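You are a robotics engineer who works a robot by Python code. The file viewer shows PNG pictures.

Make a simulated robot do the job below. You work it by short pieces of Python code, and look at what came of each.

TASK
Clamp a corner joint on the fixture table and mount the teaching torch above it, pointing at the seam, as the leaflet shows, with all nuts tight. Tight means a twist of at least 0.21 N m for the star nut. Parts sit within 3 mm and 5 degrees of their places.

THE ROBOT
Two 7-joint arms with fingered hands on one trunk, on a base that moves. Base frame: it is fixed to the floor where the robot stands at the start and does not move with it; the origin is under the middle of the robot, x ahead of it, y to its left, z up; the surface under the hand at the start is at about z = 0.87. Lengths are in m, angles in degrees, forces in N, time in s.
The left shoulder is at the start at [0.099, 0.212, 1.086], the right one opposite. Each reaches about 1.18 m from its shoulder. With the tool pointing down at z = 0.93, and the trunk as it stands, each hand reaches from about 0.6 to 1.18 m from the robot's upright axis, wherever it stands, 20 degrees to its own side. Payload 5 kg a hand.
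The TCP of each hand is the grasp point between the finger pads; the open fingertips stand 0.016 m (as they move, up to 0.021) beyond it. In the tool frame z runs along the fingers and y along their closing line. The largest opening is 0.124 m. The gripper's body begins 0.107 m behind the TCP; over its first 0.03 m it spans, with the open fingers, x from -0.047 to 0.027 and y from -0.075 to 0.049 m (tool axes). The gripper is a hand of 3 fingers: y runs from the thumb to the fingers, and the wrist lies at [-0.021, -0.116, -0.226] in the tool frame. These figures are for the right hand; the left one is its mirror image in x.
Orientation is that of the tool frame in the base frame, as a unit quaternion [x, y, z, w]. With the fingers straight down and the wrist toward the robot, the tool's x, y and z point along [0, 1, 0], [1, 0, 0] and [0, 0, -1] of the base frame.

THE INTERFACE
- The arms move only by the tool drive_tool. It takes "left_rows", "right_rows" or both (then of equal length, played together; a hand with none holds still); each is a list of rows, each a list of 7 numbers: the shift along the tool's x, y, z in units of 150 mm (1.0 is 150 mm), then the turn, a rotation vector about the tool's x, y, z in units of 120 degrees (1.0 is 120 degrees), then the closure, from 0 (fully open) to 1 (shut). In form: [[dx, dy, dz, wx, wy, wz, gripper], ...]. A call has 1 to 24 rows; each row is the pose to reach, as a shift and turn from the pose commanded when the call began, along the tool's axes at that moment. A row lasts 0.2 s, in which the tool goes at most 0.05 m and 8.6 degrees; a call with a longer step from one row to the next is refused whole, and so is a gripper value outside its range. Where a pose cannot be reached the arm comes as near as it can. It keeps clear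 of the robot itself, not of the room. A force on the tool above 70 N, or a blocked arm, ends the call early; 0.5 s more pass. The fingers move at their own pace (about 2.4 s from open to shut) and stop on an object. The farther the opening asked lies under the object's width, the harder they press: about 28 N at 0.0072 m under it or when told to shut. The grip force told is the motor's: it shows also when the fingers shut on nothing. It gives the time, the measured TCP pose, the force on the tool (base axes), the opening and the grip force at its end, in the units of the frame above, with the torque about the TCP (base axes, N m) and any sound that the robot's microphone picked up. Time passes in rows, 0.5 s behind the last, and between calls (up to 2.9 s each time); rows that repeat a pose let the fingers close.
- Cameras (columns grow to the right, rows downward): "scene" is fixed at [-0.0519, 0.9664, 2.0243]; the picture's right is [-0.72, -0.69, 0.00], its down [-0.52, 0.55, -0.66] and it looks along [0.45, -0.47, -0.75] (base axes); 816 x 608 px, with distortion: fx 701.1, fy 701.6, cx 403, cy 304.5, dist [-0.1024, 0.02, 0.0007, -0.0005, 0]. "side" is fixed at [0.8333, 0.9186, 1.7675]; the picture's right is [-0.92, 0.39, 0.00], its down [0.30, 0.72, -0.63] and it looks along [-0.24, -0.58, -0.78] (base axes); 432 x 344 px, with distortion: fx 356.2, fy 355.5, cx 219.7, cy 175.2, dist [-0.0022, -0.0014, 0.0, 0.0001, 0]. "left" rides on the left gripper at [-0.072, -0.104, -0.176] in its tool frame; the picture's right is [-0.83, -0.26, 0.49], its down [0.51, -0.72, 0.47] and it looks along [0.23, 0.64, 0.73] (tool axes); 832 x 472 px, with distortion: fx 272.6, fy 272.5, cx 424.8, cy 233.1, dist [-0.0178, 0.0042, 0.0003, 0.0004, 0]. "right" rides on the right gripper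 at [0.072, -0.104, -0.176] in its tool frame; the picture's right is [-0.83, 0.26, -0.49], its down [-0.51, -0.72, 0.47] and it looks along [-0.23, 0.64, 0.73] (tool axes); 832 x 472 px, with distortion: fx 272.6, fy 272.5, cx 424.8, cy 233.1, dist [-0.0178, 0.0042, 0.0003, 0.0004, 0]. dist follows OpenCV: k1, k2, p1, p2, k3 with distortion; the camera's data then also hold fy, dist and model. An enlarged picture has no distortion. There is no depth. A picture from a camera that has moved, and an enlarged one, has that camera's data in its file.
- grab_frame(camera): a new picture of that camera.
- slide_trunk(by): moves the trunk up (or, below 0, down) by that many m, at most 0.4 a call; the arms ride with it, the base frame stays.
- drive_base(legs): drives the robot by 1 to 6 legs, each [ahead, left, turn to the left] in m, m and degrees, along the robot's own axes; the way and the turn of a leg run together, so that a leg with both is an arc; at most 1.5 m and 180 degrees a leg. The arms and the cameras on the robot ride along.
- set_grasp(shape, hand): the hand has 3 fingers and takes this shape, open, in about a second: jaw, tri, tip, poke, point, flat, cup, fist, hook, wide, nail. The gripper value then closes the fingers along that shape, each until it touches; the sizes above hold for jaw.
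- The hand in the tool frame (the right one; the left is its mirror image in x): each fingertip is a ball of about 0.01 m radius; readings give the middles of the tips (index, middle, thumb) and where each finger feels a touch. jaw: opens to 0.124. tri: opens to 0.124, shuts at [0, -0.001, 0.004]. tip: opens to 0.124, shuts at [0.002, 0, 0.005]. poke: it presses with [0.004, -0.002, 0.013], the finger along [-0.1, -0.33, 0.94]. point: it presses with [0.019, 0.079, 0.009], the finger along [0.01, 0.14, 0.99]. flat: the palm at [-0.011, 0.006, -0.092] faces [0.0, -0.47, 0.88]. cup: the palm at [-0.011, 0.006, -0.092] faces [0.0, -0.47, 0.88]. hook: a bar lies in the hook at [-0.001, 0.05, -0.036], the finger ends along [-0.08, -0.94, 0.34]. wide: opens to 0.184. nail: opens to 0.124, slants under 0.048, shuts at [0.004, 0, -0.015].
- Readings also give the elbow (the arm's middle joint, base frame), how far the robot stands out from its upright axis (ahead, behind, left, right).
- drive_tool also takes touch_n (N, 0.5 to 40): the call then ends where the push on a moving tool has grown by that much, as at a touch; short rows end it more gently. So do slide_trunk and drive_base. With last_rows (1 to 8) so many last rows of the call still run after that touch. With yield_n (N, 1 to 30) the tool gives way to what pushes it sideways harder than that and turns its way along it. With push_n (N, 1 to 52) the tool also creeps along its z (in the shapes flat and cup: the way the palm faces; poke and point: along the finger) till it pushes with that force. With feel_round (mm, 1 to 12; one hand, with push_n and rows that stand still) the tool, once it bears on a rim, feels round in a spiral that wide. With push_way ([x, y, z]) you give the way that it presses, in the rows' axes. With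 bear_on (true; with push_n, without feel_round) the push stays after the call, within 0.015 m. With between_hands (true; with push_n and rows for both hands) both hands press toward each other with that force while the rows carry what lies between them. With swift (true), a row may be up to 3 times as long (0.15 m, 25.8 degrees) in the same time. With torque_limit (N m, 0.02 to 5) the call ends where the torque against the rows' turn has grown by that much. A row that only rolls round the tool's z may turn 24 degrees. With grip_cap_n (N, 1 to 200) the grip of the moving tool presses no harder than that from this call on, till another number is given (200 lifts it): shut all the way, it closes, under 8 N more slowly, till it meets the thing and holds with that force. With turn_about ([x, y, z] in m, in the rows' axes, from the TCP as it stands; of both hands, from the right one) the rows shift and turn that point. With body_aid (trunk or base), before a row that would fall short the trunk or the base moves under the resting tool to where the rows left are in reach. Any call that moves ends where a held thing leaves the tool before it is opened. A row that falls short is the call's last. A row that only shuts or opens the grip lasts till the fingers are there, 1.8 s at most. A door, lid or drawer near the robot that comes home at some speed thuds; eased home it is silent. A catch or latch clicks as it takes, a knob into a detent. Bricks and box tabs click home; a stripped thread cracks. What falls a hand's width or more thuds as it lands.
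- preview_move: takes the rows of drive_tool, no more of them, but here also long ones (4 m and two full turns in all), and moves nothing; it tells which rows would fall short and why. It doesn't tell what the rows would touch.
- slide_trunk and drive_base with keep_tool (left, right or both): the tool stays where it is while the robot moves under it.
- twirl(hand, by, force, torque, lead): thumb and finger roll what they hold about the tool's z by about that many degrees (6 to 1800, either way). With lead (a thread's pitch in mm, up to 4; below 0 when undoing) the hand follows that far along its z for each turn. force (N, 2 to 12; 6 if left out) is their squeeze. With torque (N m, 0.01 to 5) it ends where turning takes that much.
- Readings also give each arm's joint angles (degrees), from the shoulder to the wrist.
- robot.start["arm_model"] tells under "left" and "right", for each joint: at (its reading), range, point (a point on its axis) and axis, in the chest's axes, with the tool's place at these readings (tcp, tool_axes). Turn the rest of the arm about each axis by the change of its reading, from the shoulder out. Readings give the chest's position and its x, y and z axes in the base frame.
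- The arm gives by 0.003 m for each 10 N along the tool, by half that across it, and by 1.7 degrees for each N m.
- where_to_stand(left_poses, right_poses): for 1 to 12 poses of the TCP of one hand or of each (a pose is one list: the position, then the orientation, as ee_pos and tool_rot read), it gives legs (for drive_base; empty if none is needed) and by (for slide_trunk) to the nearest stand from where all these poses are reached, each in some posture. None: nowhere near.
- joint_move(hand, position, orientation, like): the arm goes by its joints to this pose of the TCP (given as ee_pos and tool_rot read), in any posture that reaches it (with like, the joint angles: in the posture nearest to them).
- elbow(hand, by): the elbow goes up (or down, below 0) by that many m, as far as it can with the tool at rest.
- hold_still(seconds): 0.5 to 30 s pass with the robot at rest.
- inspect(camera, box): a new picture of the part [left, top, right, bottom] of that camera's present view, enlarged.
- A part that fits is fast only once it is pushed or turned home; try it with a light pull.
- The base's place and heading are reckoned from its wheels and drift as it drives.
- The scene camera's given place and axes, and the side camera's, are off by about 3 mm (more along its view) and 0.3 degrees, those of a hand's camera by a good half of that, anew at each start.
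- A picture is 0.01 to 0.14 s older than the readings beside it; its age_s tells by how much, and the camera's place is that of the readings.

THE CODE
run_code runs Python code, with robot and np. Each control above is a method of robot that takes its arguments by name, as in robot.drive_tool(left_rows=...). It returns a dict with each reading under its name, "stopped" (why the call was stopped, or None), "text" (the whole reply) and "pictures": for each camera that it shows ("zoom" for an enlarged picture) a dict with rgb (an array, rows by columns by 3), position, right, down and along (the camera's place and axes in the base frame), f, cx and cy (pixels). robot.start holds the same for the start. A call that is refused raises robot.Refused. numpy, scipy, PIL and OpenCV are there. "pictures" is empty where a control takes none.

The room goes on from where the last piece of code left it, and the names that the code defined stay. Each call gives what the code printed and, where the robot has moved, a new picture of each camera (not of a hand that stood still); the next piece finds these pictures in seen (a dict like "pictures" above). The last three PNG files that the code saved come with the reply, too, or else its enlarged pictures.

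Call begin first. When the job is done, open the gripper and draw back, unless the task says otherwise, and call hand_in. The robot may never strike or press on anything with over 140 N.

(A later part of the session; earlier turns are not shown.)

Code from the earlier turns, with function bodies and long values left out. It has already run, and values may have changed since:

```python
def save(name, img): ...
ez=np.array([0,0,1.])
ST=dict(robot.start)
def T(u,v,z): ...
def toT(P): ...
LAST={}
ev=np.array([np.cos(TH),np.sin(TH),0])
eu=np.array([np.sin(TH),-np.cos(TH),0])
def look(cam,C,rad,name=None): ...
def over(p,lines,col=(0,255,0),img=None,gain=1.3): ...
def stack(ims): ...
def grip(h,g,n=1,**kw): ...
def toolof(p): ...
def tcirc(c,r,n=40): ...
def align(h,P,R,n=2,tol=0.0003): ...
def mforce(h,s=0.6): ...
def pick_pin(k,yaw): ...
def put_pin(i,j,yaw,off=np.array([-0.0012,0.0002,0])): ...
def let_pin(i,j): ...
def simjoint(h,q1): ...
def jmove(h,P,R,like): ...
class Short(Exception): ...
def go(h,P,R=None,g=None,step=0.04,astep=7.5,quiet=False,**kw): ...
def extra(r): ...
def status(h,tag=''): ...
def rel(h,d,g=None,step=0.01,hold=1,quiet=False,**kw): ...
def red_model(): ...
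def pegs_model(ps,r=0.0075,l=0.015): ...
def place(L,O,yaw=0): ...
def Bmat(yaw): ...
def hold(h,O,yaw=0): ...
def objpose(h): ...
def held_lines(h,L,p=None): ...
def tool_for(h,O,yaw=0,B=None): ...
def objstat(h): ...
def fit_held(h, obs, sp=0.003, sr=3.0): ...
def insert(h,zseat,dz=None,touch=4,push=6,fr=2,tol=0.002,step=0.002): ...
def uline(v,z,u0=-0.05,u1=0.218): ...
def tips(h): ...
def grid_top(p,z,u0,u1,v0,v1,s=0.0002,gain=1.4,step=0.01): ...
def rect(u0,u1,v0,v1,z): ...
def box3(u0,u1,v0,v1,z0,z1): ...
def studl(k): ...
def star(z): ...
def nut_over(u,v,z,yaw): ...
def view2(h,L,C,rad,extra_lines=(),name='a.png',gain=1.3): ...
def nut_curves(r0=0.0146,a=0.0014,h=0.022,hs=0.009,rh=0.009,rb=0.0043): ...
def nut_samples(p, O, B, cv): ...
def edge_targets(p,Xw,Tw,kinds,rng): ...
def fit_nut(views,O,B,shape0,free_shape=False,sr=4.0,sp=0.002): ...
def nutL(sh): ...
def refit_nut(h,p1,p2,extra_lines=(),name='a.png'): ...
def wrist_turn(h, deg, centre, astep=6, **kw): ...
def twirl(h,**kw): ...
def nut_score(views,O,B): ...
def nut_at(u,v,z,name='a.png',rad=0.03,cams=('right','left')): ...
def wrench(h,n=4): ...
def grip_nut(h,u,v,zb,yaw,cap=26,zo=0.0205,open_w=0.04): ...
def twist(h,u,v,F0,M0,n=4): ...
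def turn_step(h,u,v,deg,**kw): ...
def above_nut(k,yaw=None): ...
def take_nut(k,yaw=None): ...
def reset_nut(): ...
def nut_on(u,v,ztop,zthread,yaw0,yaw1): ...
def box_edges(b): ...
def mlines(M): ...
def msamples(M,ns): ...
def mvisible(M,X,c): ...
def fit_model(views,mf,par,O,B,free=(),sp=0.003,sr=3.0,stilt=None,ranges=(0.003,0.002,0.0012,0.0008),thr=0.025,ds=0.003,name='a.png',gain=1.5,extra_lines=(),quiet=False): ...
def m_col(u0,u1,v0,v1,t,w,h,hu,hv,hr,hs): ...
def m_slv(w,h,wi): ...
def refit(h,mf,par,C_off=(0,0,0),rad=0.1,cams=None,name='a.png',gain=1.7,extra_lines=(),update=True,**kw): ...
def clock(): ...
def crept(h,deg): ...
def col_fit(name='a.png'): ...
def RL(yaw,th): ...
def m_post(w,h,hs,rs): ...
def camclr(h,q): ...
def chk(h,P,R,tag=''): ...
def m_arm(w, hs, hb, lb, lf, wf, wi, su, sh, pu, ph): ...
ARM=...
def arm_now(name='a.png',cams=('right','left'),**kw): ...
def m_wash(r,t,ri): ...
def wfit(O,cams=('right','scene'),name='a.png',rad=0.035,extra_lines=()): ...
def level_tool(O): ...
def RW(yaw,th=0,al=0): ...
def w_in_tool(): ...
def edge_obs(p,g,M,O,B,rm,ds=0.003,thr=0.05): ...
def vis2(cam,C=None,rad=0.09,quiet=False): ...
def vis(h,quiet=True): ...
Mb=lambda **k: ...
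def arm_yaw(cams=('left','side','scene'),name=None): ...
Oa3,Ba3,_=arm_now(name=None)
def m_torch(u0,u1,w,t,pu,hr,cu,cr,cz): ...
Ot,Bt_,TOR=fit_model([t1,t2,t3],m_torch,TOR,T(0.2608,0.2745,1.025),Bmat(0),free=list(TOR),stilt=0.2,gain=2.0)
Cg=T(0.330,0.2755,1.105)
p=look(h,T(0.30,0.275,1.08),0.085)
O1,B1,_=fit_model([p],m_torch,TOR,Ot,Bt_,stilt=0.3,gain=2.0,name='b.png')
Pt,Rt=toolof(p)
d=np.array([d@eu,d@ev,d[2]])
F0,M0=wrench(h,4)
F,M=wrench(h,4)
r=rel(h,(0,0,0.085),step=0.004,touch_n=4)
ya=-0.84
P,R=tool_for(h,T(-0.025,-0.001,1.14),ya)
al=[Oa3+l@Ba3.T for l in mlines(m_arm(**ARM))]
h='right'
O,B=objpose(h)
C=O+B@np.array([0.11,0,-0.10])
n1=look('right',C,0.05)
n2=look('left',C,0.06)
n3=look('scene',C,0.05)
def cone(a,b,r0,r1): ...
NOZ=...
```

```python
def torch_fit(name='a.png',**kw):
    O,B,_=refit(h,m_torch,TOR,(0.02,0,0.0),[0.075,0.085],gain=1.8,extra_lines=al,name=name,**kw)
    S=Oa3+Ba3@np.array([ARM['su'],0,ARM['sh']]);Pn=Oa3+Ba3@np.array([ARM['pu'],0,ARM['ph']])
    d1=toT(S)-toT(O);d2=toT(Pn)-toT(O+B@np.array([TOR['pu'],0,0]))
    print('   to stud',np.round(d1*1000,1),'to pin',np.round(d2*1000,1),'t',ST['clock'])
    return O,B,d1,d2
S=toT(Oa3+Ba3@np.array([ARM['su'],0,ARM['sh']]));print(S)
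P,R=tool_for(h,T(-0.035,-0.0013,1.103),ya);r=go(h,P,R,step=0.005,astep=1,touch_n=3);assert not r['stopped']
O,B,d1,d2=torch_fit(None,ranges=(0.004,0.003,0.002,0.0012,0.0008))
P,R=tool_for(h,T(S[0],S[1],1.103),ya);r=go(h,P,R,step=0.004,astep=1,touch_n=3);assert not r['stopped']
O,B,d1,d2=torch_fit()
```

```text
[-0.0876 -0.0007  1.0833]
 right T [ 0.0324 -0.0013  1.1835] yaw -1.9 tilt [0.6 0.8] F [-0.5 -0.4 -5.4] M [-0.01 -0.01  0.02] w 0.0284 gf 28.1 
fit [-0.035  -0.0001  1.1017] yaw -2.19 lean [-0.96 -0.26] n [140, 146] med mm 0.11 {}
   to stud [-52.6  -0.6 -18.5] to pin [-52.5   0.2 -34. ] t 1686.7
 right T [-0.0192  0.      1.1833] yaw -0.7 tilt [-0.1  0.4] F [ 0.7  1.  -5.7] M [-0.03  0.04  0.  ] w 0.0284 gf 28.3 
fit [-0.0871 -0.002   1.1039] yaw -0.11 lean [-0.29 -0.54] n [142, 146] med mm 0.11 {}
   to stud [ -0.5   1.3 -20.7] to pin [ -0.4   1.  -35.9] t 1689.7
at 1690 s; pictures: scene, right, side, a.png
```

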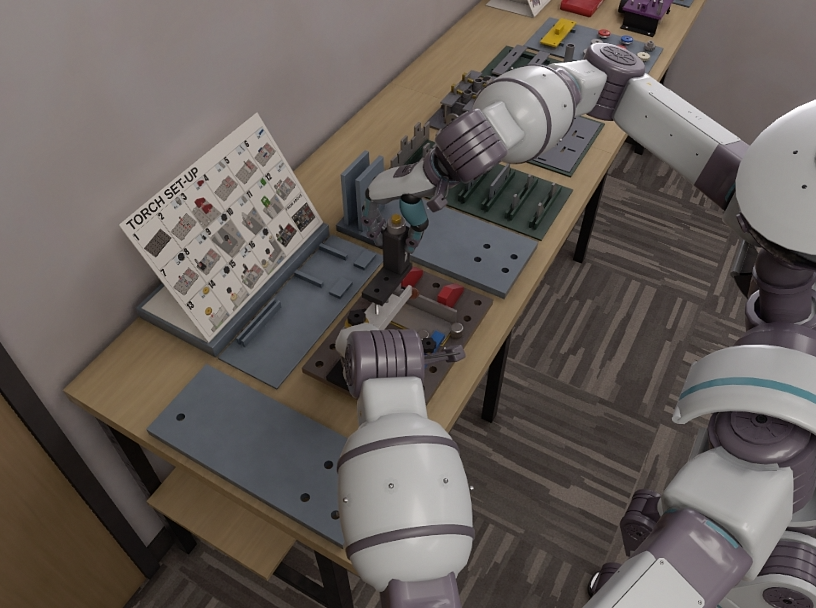

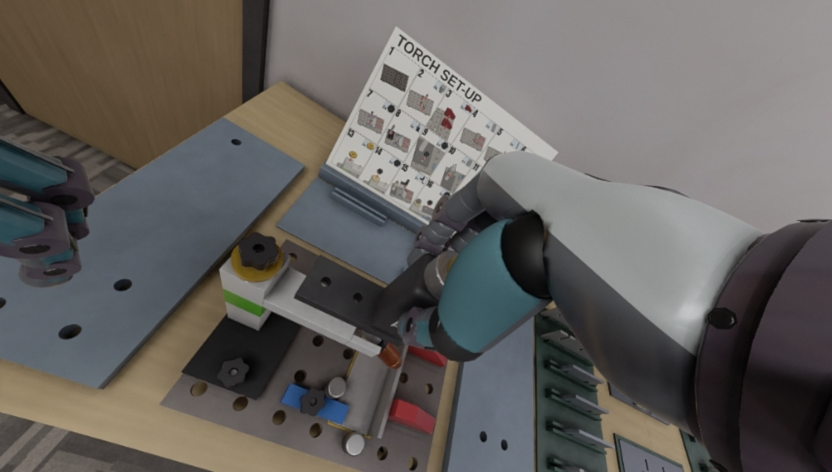

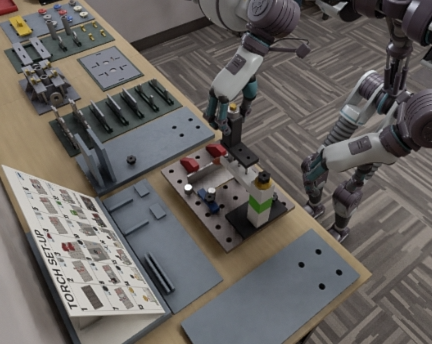

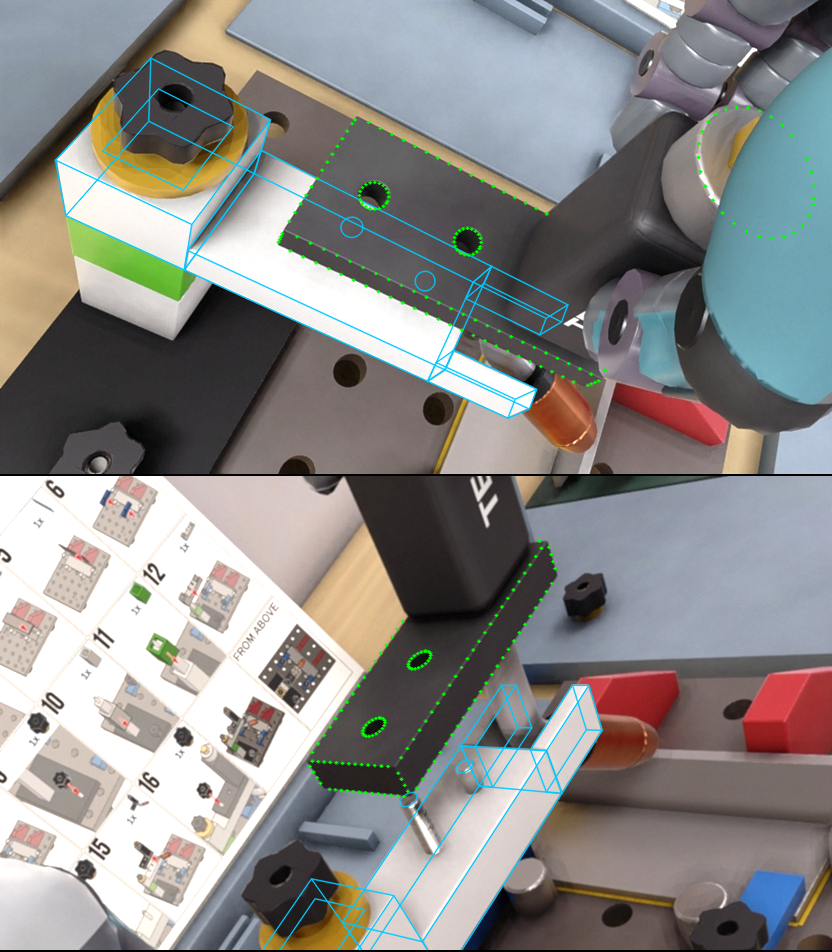

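```python
import inspect as _i
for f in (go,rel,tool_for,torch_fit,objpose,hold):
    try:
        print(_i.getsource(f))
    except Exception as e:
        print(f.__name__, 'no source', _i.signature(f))
status()
```

```text
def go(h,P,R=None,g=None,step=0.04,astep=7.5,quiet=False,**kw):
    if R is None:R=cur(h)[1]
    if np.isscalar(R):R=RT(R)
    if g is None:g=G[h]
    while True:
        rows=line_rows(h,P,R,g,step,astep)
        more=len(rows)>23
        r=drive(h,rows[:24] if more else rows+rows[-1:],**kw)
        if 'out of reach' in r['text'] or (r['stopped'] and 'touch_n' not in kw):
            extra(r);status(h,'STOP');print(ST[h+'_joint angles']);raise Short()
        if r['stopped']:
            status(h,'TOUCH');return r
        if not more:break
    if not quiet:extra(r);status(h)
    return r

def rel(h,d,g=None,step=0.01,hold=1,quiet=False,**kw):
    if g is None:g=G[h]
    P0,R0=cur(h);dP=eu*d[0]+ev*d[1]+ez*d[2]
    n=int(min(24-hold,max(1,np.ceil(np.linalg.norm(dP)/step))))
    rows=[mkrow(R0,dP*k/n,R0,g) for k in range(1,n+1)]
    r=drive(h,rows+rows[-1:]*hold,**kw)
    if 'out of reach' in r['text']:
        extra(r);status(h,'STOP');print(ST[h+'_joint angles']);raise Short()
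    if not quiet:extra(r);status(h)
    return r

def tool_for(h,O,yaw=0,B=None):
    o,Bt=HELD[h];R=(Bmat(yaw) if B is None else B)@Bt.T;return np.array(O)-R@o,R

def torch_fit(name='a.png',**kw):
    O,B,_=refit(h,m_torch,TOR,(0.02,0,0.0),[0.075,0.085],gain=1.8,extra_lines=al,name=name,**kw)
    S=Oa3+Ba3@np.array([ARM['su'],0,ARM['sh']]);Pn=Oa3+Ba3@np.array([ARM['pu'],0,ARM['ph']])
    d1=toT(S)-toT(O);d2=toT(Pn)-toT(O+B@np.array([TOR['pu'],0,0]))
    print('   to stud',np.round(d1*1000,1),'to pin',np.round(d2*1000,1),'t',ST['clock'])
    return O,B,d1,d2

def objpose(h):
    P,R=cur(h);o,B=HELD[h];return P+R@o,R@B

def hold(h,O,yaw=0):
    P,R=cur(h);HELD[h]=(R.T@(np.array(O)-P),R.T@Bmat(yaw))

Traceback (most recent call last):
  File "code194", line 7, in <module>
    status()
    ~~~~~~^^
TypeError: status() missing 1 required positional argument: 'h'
at 1690 s; pictures: none, as the robot has not moved
```

```python
status('right');status('left')
print(ARM,TOR)
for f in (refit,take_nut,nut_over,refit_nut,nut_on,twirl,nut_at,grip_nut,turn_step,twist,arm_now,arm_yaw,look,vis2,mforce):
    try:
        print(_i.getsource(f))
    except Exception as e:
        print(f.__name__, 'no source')
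O,B,d1,d2=torch_fit()
```

```text
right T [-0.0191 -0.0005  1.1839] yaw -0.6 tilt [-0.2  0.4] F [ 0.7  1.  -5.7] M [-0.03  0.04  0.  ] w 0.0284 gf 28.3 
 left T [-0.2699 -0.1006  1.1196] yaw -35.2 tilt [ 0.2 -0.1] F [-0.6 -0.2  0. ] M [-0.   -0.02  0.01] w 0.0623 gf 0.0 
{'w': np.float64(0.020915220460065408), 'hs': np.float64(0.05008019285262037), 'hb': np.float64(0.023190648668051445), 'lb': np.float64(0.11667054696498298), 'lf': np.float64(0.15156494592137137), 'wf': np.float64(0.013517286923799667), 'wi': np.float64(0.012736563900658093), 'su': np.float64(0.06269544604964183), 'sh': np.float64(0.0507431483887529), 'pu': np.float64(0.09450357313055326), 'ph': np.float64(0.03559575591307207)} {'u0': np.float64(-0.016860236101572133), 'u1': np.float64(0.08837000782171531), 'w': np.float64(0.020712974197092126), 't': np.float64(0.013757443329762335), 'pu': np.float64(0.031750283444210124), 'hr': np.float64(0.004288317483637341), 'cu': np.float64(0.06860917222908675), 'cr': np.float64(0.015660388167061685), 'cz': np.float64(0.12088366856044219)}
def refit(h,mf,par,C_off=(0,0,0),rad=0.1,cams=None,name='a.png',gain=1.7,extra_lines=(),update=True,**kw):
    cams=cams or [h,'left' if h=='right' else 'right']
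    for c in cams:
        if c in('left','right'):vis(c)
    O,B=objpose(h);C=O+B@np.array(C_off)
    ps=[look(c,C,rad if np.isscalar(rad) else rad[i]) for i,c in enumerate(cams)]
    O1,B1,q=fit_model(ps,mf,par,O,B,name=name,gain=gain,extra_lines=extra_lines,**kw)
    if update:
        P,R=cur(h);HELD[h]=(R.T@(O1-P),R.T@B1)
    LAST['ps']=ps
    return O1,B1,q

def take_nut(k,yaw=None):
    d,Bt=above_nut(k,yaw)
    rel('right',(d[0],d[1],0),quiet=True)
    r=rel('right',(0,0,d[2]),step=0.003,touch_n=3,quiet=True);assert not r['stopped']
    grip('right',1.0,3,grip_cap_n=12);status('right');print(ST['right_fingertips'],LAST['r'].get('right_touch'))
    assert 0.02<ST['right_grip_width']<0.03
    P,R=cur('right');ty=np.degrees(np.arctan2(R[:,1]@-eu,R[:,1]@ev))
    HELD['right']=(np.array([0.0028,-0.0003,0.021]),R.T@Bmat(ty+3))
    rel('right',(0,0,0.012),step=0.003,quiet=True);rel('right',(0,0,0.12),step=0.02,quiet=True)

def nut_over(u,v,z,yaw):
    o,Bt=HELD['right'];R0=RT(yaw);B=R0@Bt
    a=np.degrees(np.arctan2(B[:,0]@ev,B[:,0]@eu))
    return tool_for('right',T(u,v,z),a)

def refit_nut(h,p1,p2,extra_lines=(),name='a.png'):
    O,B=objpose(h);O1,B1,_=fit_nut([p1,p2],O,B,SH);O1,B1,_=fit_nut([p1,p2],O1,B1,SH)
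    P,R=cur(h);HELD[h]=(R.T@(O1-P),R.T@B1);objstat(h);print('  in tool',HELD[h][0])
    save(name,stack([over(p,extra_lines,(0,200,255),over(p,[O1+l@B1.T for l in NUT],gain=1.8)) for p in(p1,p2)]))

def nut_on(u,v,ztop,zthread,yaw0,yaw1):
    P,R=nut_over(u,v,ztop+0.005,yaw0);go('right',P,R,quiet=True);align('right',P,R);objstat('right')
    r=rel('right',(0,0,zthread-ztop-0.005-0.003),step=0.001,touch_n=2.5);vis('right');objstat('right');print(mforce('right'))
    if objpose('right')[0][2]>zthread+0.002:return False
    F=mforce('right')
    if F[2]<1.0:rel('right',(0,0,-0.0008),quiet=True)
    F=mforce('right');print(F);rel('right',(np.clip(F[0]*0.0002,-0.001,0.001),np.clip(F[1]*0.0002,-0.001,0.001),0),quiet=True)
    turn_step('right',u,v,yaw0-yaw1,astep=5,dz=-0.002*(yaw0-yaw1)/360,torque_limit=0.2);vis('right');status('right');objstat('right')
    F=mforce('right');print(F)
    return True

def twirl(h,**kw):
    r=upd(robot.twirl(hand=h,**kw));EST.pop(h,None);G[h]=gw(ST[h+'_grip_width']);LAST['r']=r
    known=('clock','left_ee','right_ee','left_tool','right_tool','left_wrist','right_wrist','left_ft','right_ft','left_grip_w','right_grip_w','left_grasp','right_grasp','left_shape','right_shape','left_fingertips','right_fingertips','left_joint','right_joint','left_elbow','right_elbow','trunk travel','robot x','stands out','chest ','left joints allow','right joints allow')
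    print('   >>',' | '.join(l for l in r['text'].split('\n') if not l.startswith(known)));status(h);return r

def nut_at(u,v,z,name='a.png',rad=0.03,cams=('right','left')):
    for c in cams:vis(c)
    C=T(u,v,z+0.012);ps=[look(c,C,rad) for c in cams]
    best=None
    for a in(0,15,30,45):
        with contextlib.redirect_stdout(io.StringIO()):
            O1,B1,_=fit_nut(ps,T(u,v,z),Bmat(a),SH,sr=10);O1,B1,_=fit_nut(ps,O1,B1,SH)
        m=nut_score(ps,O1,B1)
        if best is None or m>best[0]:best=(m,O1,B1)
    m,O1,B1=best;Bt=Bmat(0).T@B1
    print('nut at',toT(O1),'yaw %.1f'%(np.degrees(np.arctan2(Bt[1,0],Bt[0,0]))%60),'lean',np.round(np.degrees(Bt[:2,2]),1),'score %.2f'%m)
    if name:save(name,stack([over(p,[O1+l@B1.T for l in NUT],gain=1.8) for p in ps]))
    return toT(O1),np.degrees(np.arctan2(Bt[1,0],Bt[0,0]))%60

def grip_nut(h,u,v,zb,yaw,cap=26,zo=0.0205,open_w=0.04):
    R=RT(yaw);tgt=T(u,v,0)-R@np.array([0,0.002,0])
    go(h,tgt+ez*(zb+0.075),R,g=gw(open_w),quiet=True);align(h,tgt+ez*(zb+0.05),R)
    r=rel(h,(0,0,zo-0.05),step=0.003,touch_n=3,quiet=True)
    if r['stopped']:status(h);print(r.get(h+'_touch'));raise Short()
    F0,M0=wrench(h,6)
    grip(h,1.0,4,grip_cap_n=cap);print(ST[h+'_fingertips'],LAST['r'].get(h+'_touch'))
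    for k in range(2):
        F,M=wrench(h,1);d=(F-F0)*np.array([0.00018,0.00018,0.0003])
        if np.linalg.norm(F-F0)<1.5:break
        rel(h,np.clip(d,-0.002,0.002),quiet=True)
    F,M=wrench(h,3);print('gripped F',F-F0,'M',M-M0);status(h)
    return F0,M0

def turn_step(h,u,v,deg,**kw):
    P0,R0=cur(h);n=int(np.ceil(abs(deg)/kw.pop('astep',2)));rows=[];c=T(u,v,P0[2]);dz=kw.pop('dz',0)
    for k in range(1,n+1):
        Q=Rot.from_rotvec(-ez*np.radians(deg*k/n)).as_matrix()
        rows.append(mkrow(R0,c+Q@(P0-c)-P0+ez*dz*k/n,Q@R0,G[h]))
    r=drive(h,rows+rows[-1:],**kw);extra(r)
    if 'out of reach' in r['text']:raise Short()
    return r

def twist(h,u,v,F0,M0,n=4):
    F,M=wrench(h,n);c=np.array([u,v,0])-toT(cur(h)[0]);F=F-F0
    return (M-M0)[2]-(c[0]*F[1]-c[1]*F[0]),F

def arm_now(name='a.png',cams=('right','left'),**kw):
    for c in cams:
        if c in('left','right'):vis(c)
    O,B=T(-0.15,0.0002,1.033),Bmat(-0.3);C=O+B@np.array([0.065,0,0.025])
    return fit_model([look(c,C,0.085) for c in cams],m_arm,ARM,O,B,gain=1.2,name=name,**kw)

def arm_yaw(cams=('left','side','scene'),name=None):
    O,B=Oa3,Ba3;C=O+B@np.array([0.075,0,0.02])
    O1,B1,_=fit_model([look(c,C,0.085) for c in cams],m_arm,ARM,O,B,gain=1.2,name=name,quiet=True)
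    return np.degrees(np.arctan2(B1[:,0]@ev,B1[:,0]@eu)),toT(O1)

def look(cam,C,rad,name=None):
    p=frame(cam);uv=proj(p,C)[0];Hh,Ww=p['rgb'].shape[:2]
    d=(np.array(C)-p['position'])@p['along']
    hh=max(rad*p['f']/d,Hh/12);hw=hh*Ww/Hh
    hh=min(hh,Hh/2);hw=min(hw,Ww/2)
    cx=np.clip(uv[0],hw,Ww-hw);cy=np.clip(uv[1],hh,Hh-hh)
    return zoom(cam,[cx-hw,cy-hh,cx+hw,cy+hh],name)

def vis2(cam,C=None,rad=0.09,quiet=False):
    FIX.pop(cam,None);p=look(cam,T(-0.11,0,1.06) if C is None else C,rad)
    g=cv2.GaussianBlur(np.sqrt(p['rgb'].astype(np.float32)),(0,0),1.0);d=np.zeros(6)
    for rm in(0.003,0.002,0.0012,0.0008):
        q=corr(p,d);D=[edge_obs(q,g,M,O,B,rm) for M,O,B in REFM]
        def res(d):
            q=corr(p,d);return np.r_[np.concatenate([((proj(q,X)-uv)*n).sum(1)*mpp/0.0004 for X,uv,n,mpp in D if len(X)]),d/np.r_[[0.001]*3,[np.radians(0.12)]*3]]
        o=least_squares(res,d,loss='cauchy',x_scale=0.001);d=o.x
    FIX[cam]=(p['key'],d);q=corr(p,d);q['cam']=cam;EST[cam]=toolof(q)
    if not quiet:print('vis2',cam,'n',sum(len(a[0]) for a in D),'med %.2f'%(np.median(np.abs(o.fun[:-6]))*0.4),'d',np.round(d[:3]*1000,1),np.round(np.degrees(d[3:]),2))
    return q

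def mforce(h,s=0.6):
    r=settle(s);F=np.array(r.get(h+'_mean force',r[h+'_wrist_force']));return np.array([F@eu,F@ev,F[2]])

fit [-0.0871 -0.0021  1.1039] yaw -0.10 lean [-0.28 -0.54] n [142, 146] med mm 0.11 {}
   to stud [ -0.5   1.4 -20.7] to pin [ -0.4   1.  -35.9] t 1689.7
at 1690 s; pictures: a.png
```

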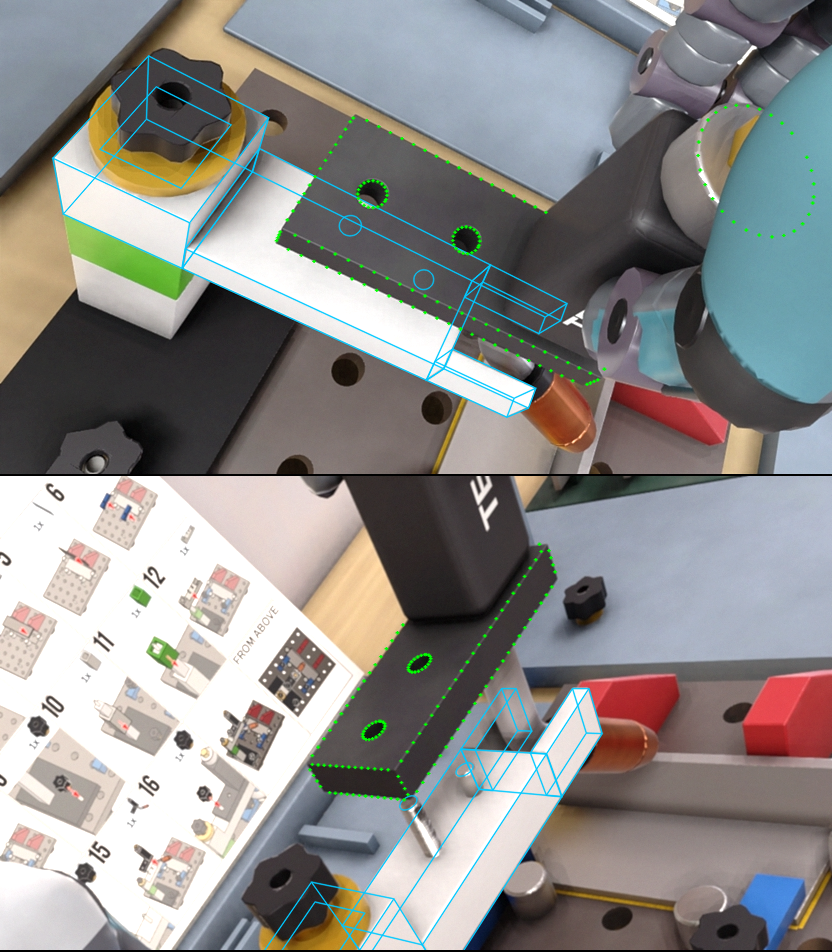

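```python
h='right'
S=toT(Oa3+Ba3@np.array([ARM['su'],0,ARM['sh']]));ya=-0.84
P,R=tool_for(h,T(S[0],S[1],1.0875),ya)
r=go(h,P,R,step=0.003,touch_n=3)
O,B,d1,d2=torch_fit()
```

```text
right T [-0.0191  0.0008  1.1672] yaw -1.3 tilt [-0.5 -0.1] F [-0.3  0.4 -5.3] M [-0.02  0.01 -0.02] w 0.0284 gf 28.0 
fit [-0.0877  0.0005  1.0871] yaw -1.06 lean [ 0.2 -0.1] n [141, 146] med mm 0.14 {}
   to stud [ 0.  -1.2 -3.9] to pin [  0.1  -1.  -18.8] t 1691.4
at 1691 s; pictures: scene, right, side, a.png
```

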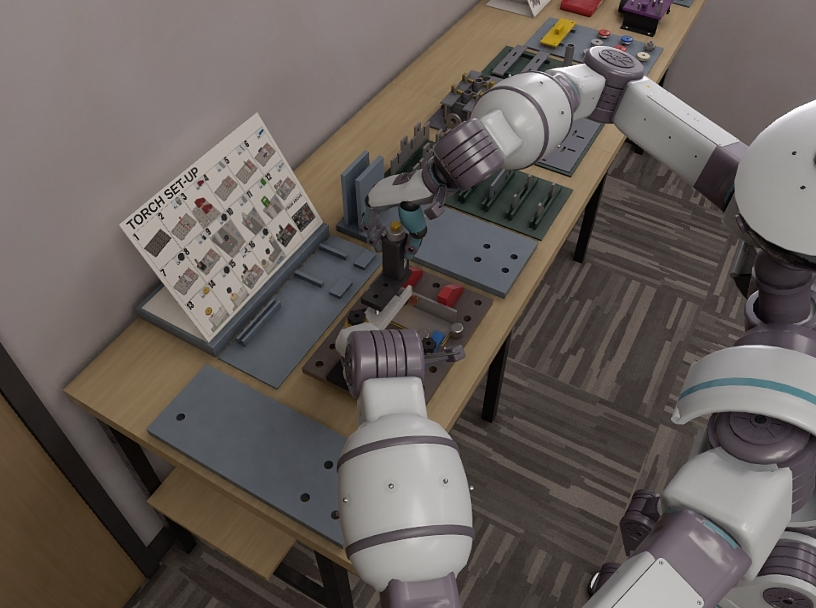

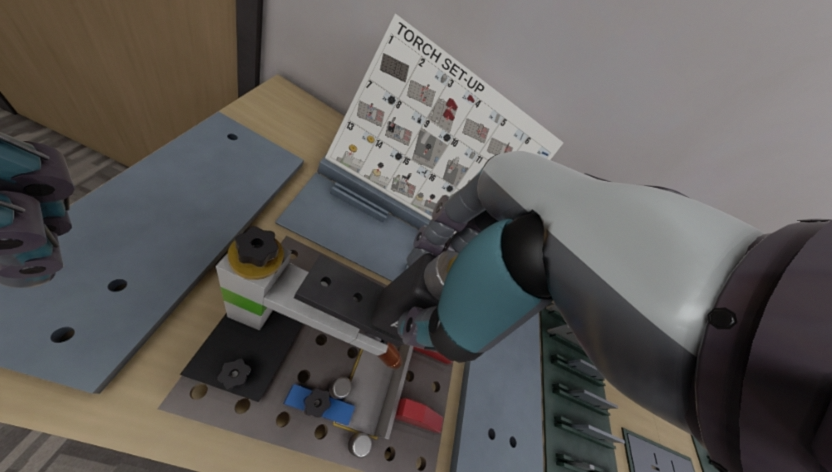

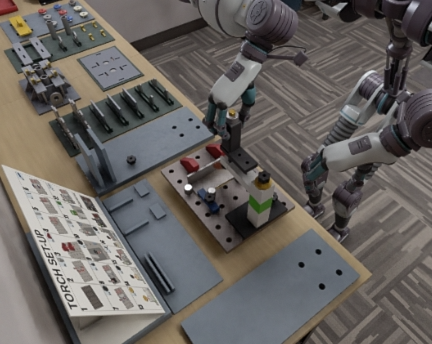

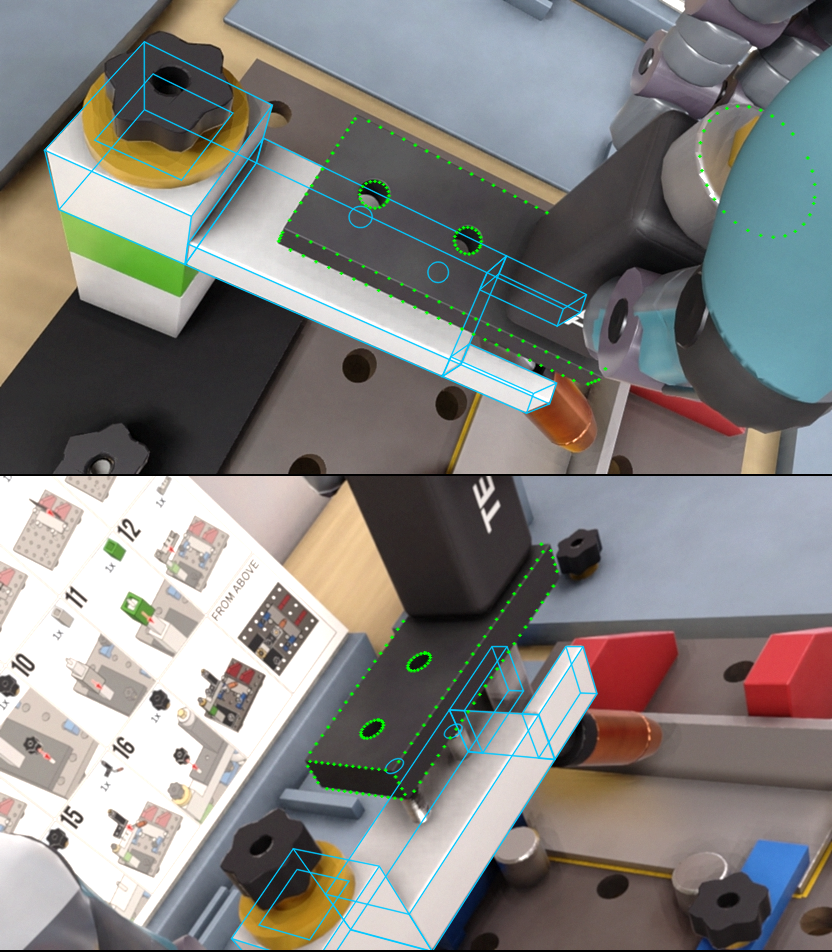

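```python
rel(h,(0,-0.001,-0.001),step=0.001,touch_n=3)
O,B,d1,d2=torch_fit();print(mforce(h))
```

```text
right T [-0.0192  0.0004  1.1656] yaw -1.6 tilt [-0.5  0.1] F [-0.3 -0.1 -5.6] M [-0.02 -0.   -0.02] w 0.0284 gf 28.2 
fit [-0.088  -0.0009  1.0865] yaw -1.31 lean [-0.1 -0.1] n [142, 146] med mm 0.12 {}
   to stud [ 0.4  0.2 -3.2] to pin [  0.5   0.5 -18.3] t 1692.2
[-0.0009  0.2062 -5.56  ]
at 1693 s; pictures: scene, side, a.png
```

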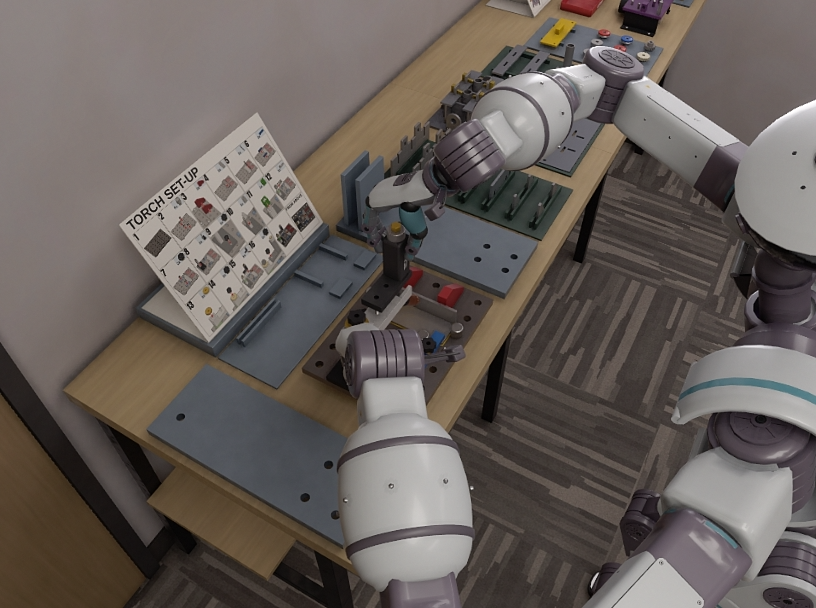

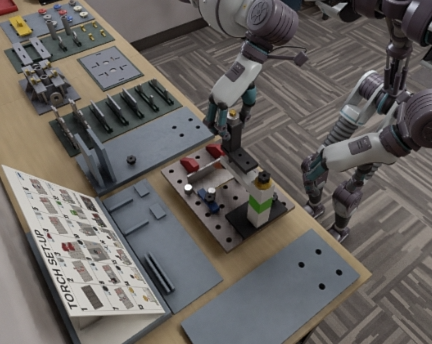

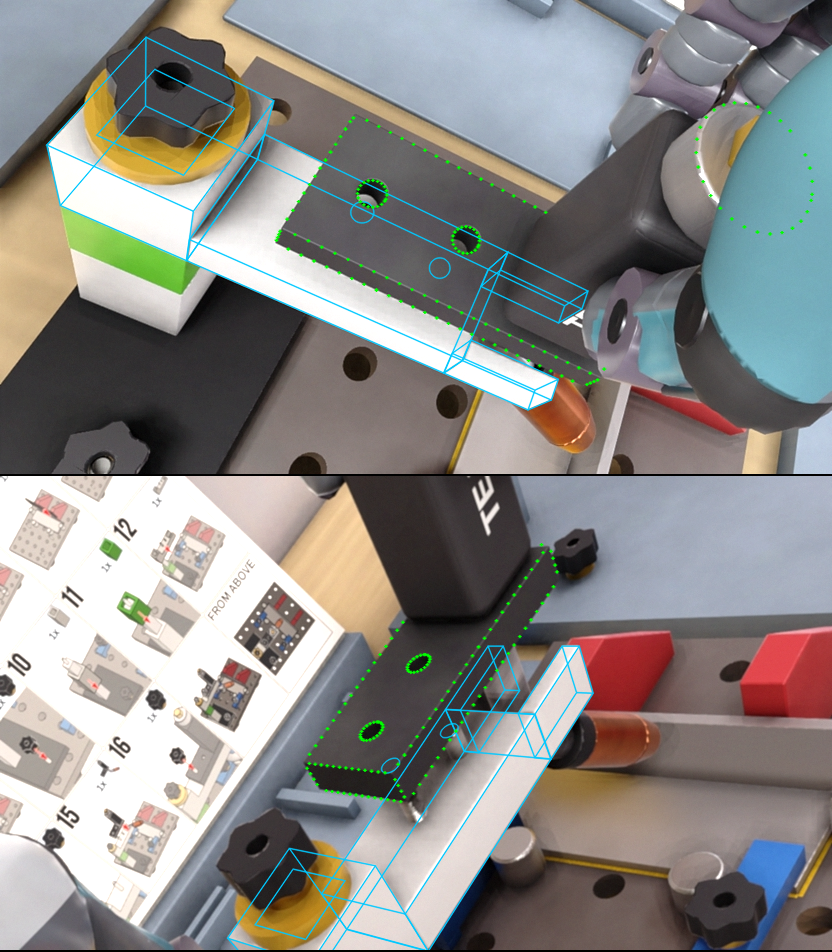

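```python
r=rel(h,(0.0002,0.0001,-0.011),step=0.0008,touch_n=2.5)
print(r['stopped'],mforce(h))
O,B,d1,d2=torch_fit()
```

```text
right T [-0.019  -0.0002  1.1551] yaw -1.6 tilt [-0.6  0.2] F [ 0.3  0.1 -5.7] M [-0.03 -0.02 -0.01] w 0.0280 gf 27.8 
None [-0.3143 -0.2317 -4.82  ]
fit [-0.0871 -0.0005  1.0746] yaw -1.19 lean [-0.32  0.18] n [142, 139] med mm 0.12 {}
   to stud [-0.5 -0.3  8.7] to pin [-0.4 -0.  -6.5] t 1696.6
at 1697 s; pictures: scene, right, side, a.png
```

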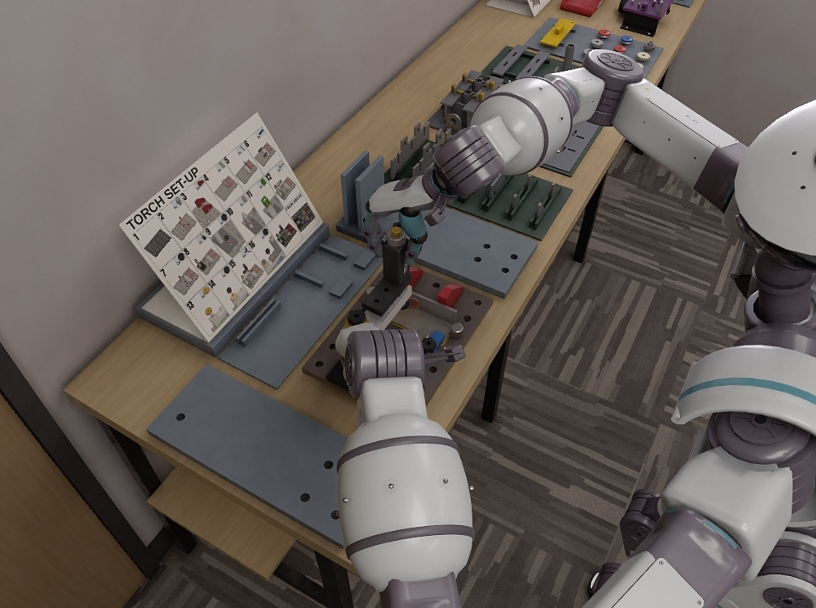

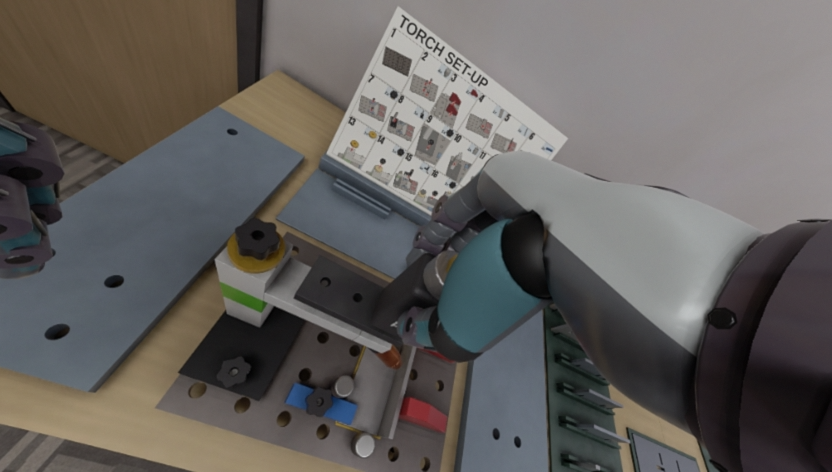

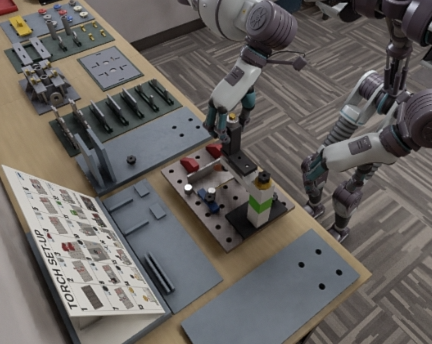

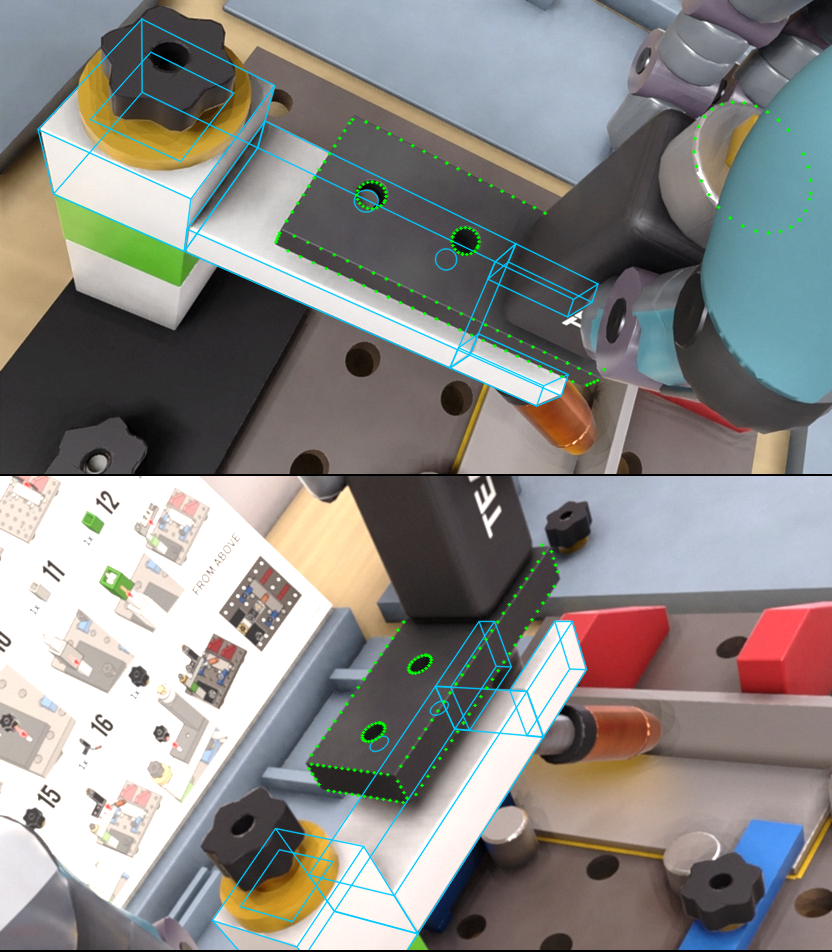

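```python
r=rel(h,(-0.0001,0.0,-0.012),step=0.0008,touch_n=2.5)
print(r['stopped'],mforce(h))
O,B,d1,d2=torch_fit()
```

```text
right T [-0.0186  0.0006  1.1428] yaw -1.6 tilt [-0.6  0.1] F [ 0.1 -0.  -4.2] M [ 0.   -0.03 -0.04] w 0.0282 gf 28.3 
None [-0.0772 -0.1046 -5.1   ]
fit [-0.0874  0.0002  1.0633] yaw -2.01 lean [ 0.09 -0.19] n [139, 146] med mm 0.13 {}
   to stud [-0.2 -0.9 20. ] to pin [-0.1 -0.2  5. ] t 1700.8
at 1701 s; pictures: scene, right, side, a.png
```

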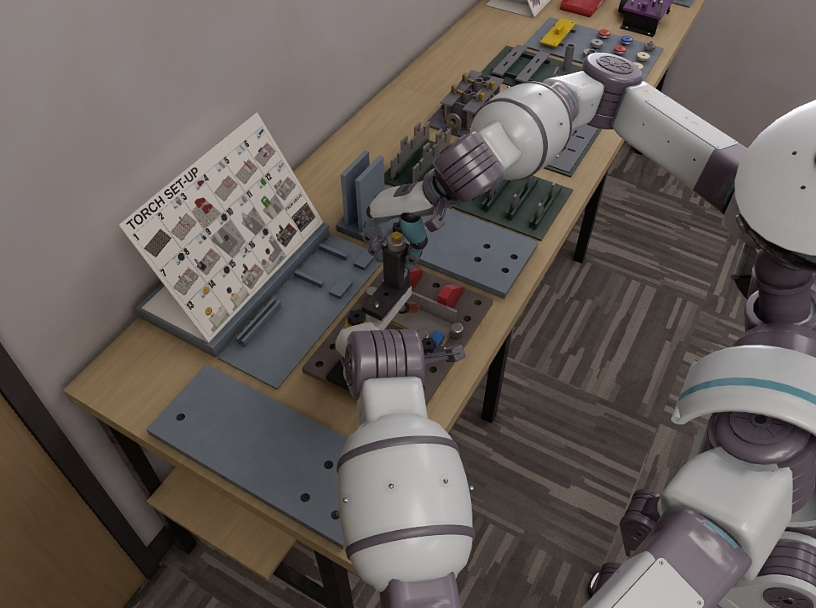

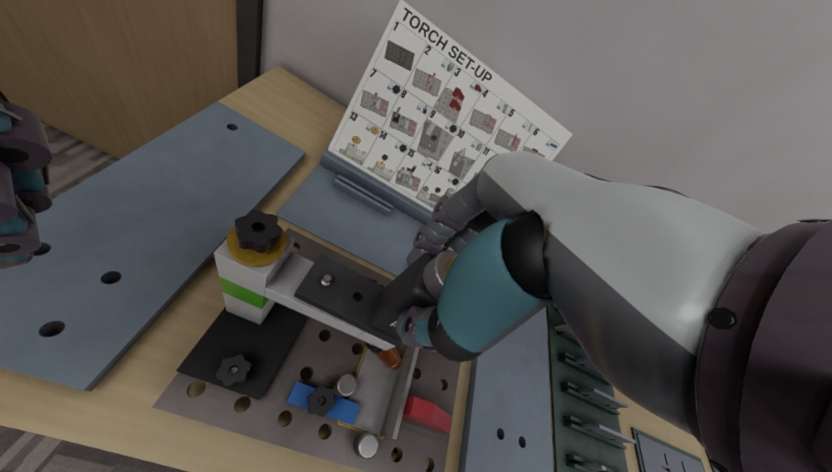

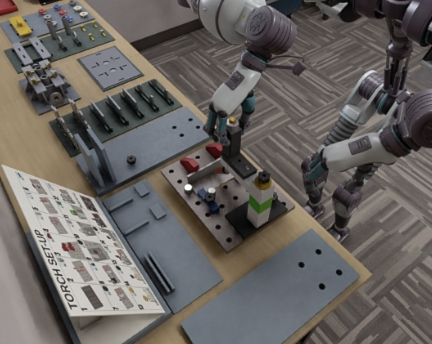

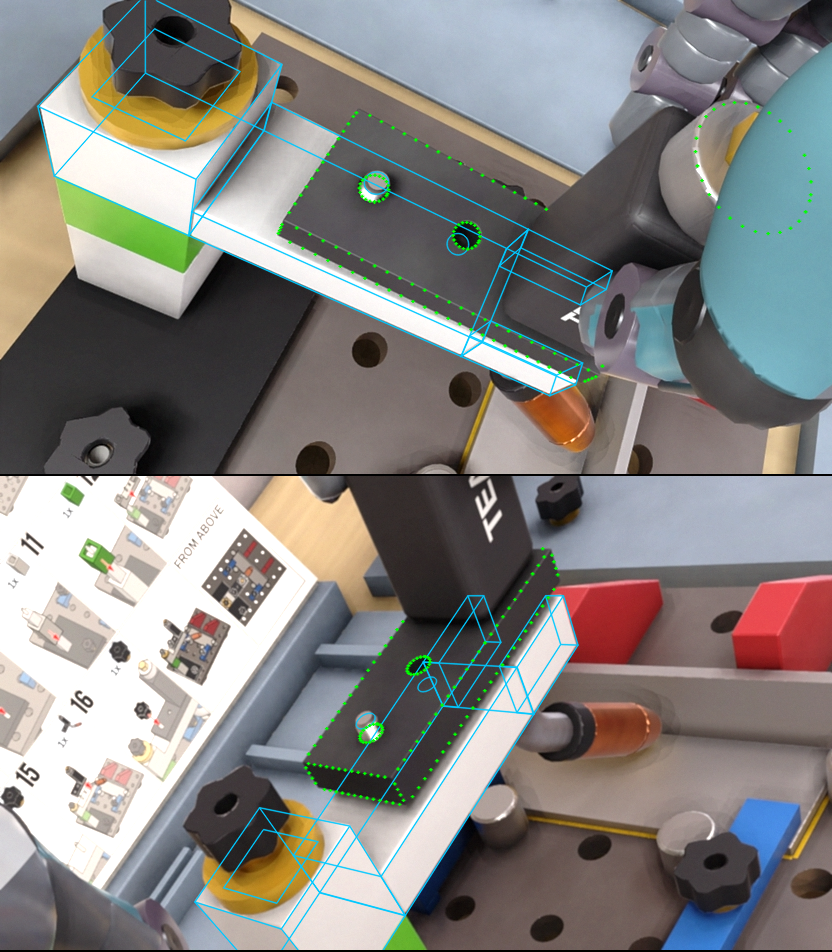

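```python
turn_step(h,S[0],S[1],-1.2,astep=0.4);print(mforce(h))
r=rel(h,(0,0,-0.012),step=0.0008,touch_n=5)
print(r['stopped'],mforce(h))
O,B,d1,d2=torch_fit()
```

```text
[ 0.0988 -0.4362 -5.14  ]
 right T [-0.0198  0.0014  1.1375] yaw -0.4 tilt [-0.4 -0. ] F [-0.1  0.4 -4. ] M [ 0.   -0.03 -0.04] w 0.0284 gf 27.8 STOP: stopped in row 12 (right hand): the force on the tool changed by as much as was asked; the comm
stopped in row 12 (right hand): the force on the tool changed by as much as was asked; the commanded pose now lies on the row's line, as far along as the tool got [-0.488   0.1095 -4.33  ]
fit [-0.0874 -0.001   1.0573] yaw 0.37 lean [0.17 0.22] n [141, 146] med mm 0.14 {}
   to stud [-0.3  0.2 26. ] to pin [-0.2 -0.4 11. ] t 1705.9
at 1706 s; pictures: scene, right, side, a.png
```

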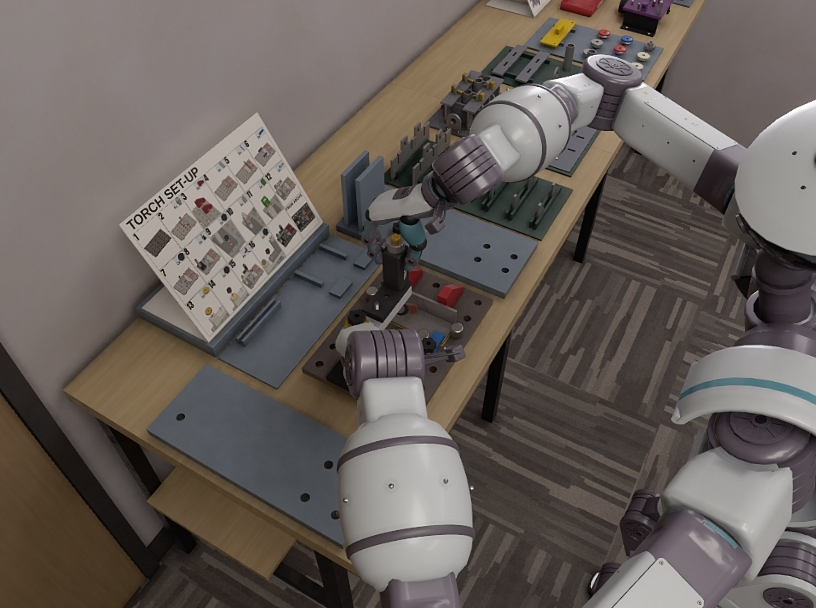

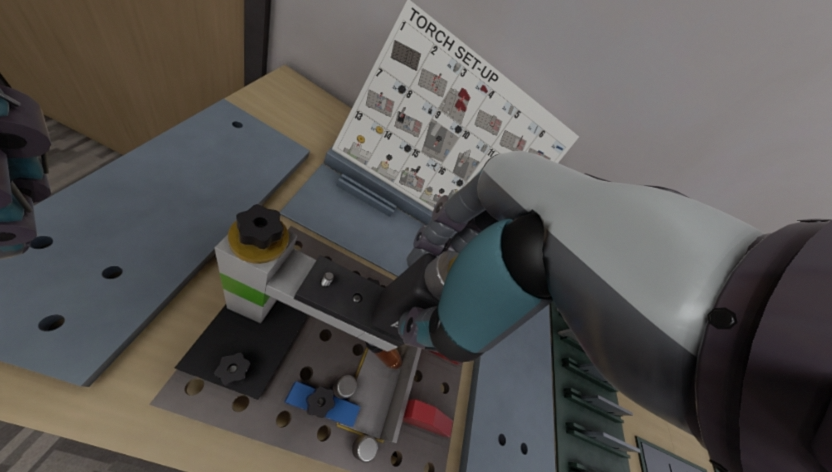

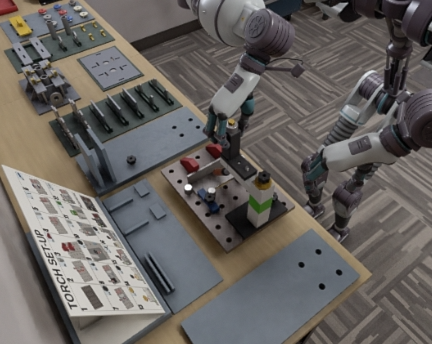

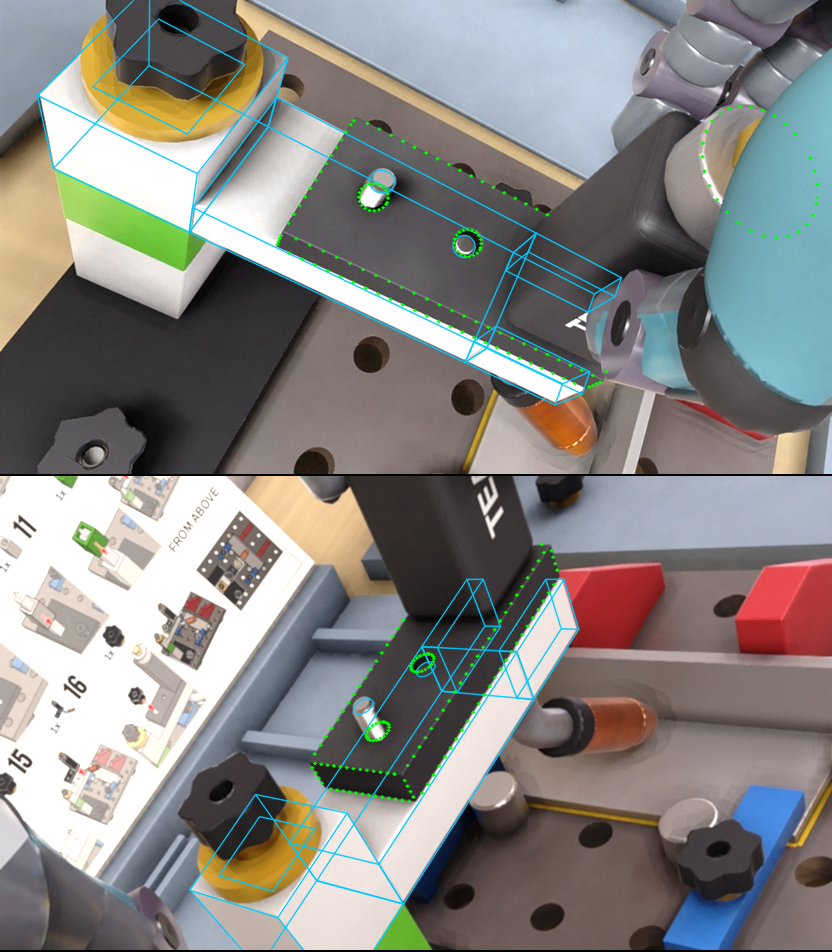

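```python
for k in range(6):
    rel(h,(0,0,-0.0007),quiet=True);F=mforce(h);print(F)
    if F[2]>0:break
O,B,d1,d2=torch_fit()
```

```text
[-0.4113  0.3378 -3.16  ]
[-1.1114  0.1288 -0.73  ]
[-0.6525  0.0264 -0.03  ]
[-0.2503  0.113   2.48  ]
fit [-0.087  -0.0008  1.0565] yaw -0.01 lean [-0.42  0.04] n [143, 146] med mm 0.13 {}
   to stud [-0.6  0.1 26.8] to pin [-0.5 -0.3 11.5] t 1710.2
at 1710 s; pictures: scene, side, a.png
```

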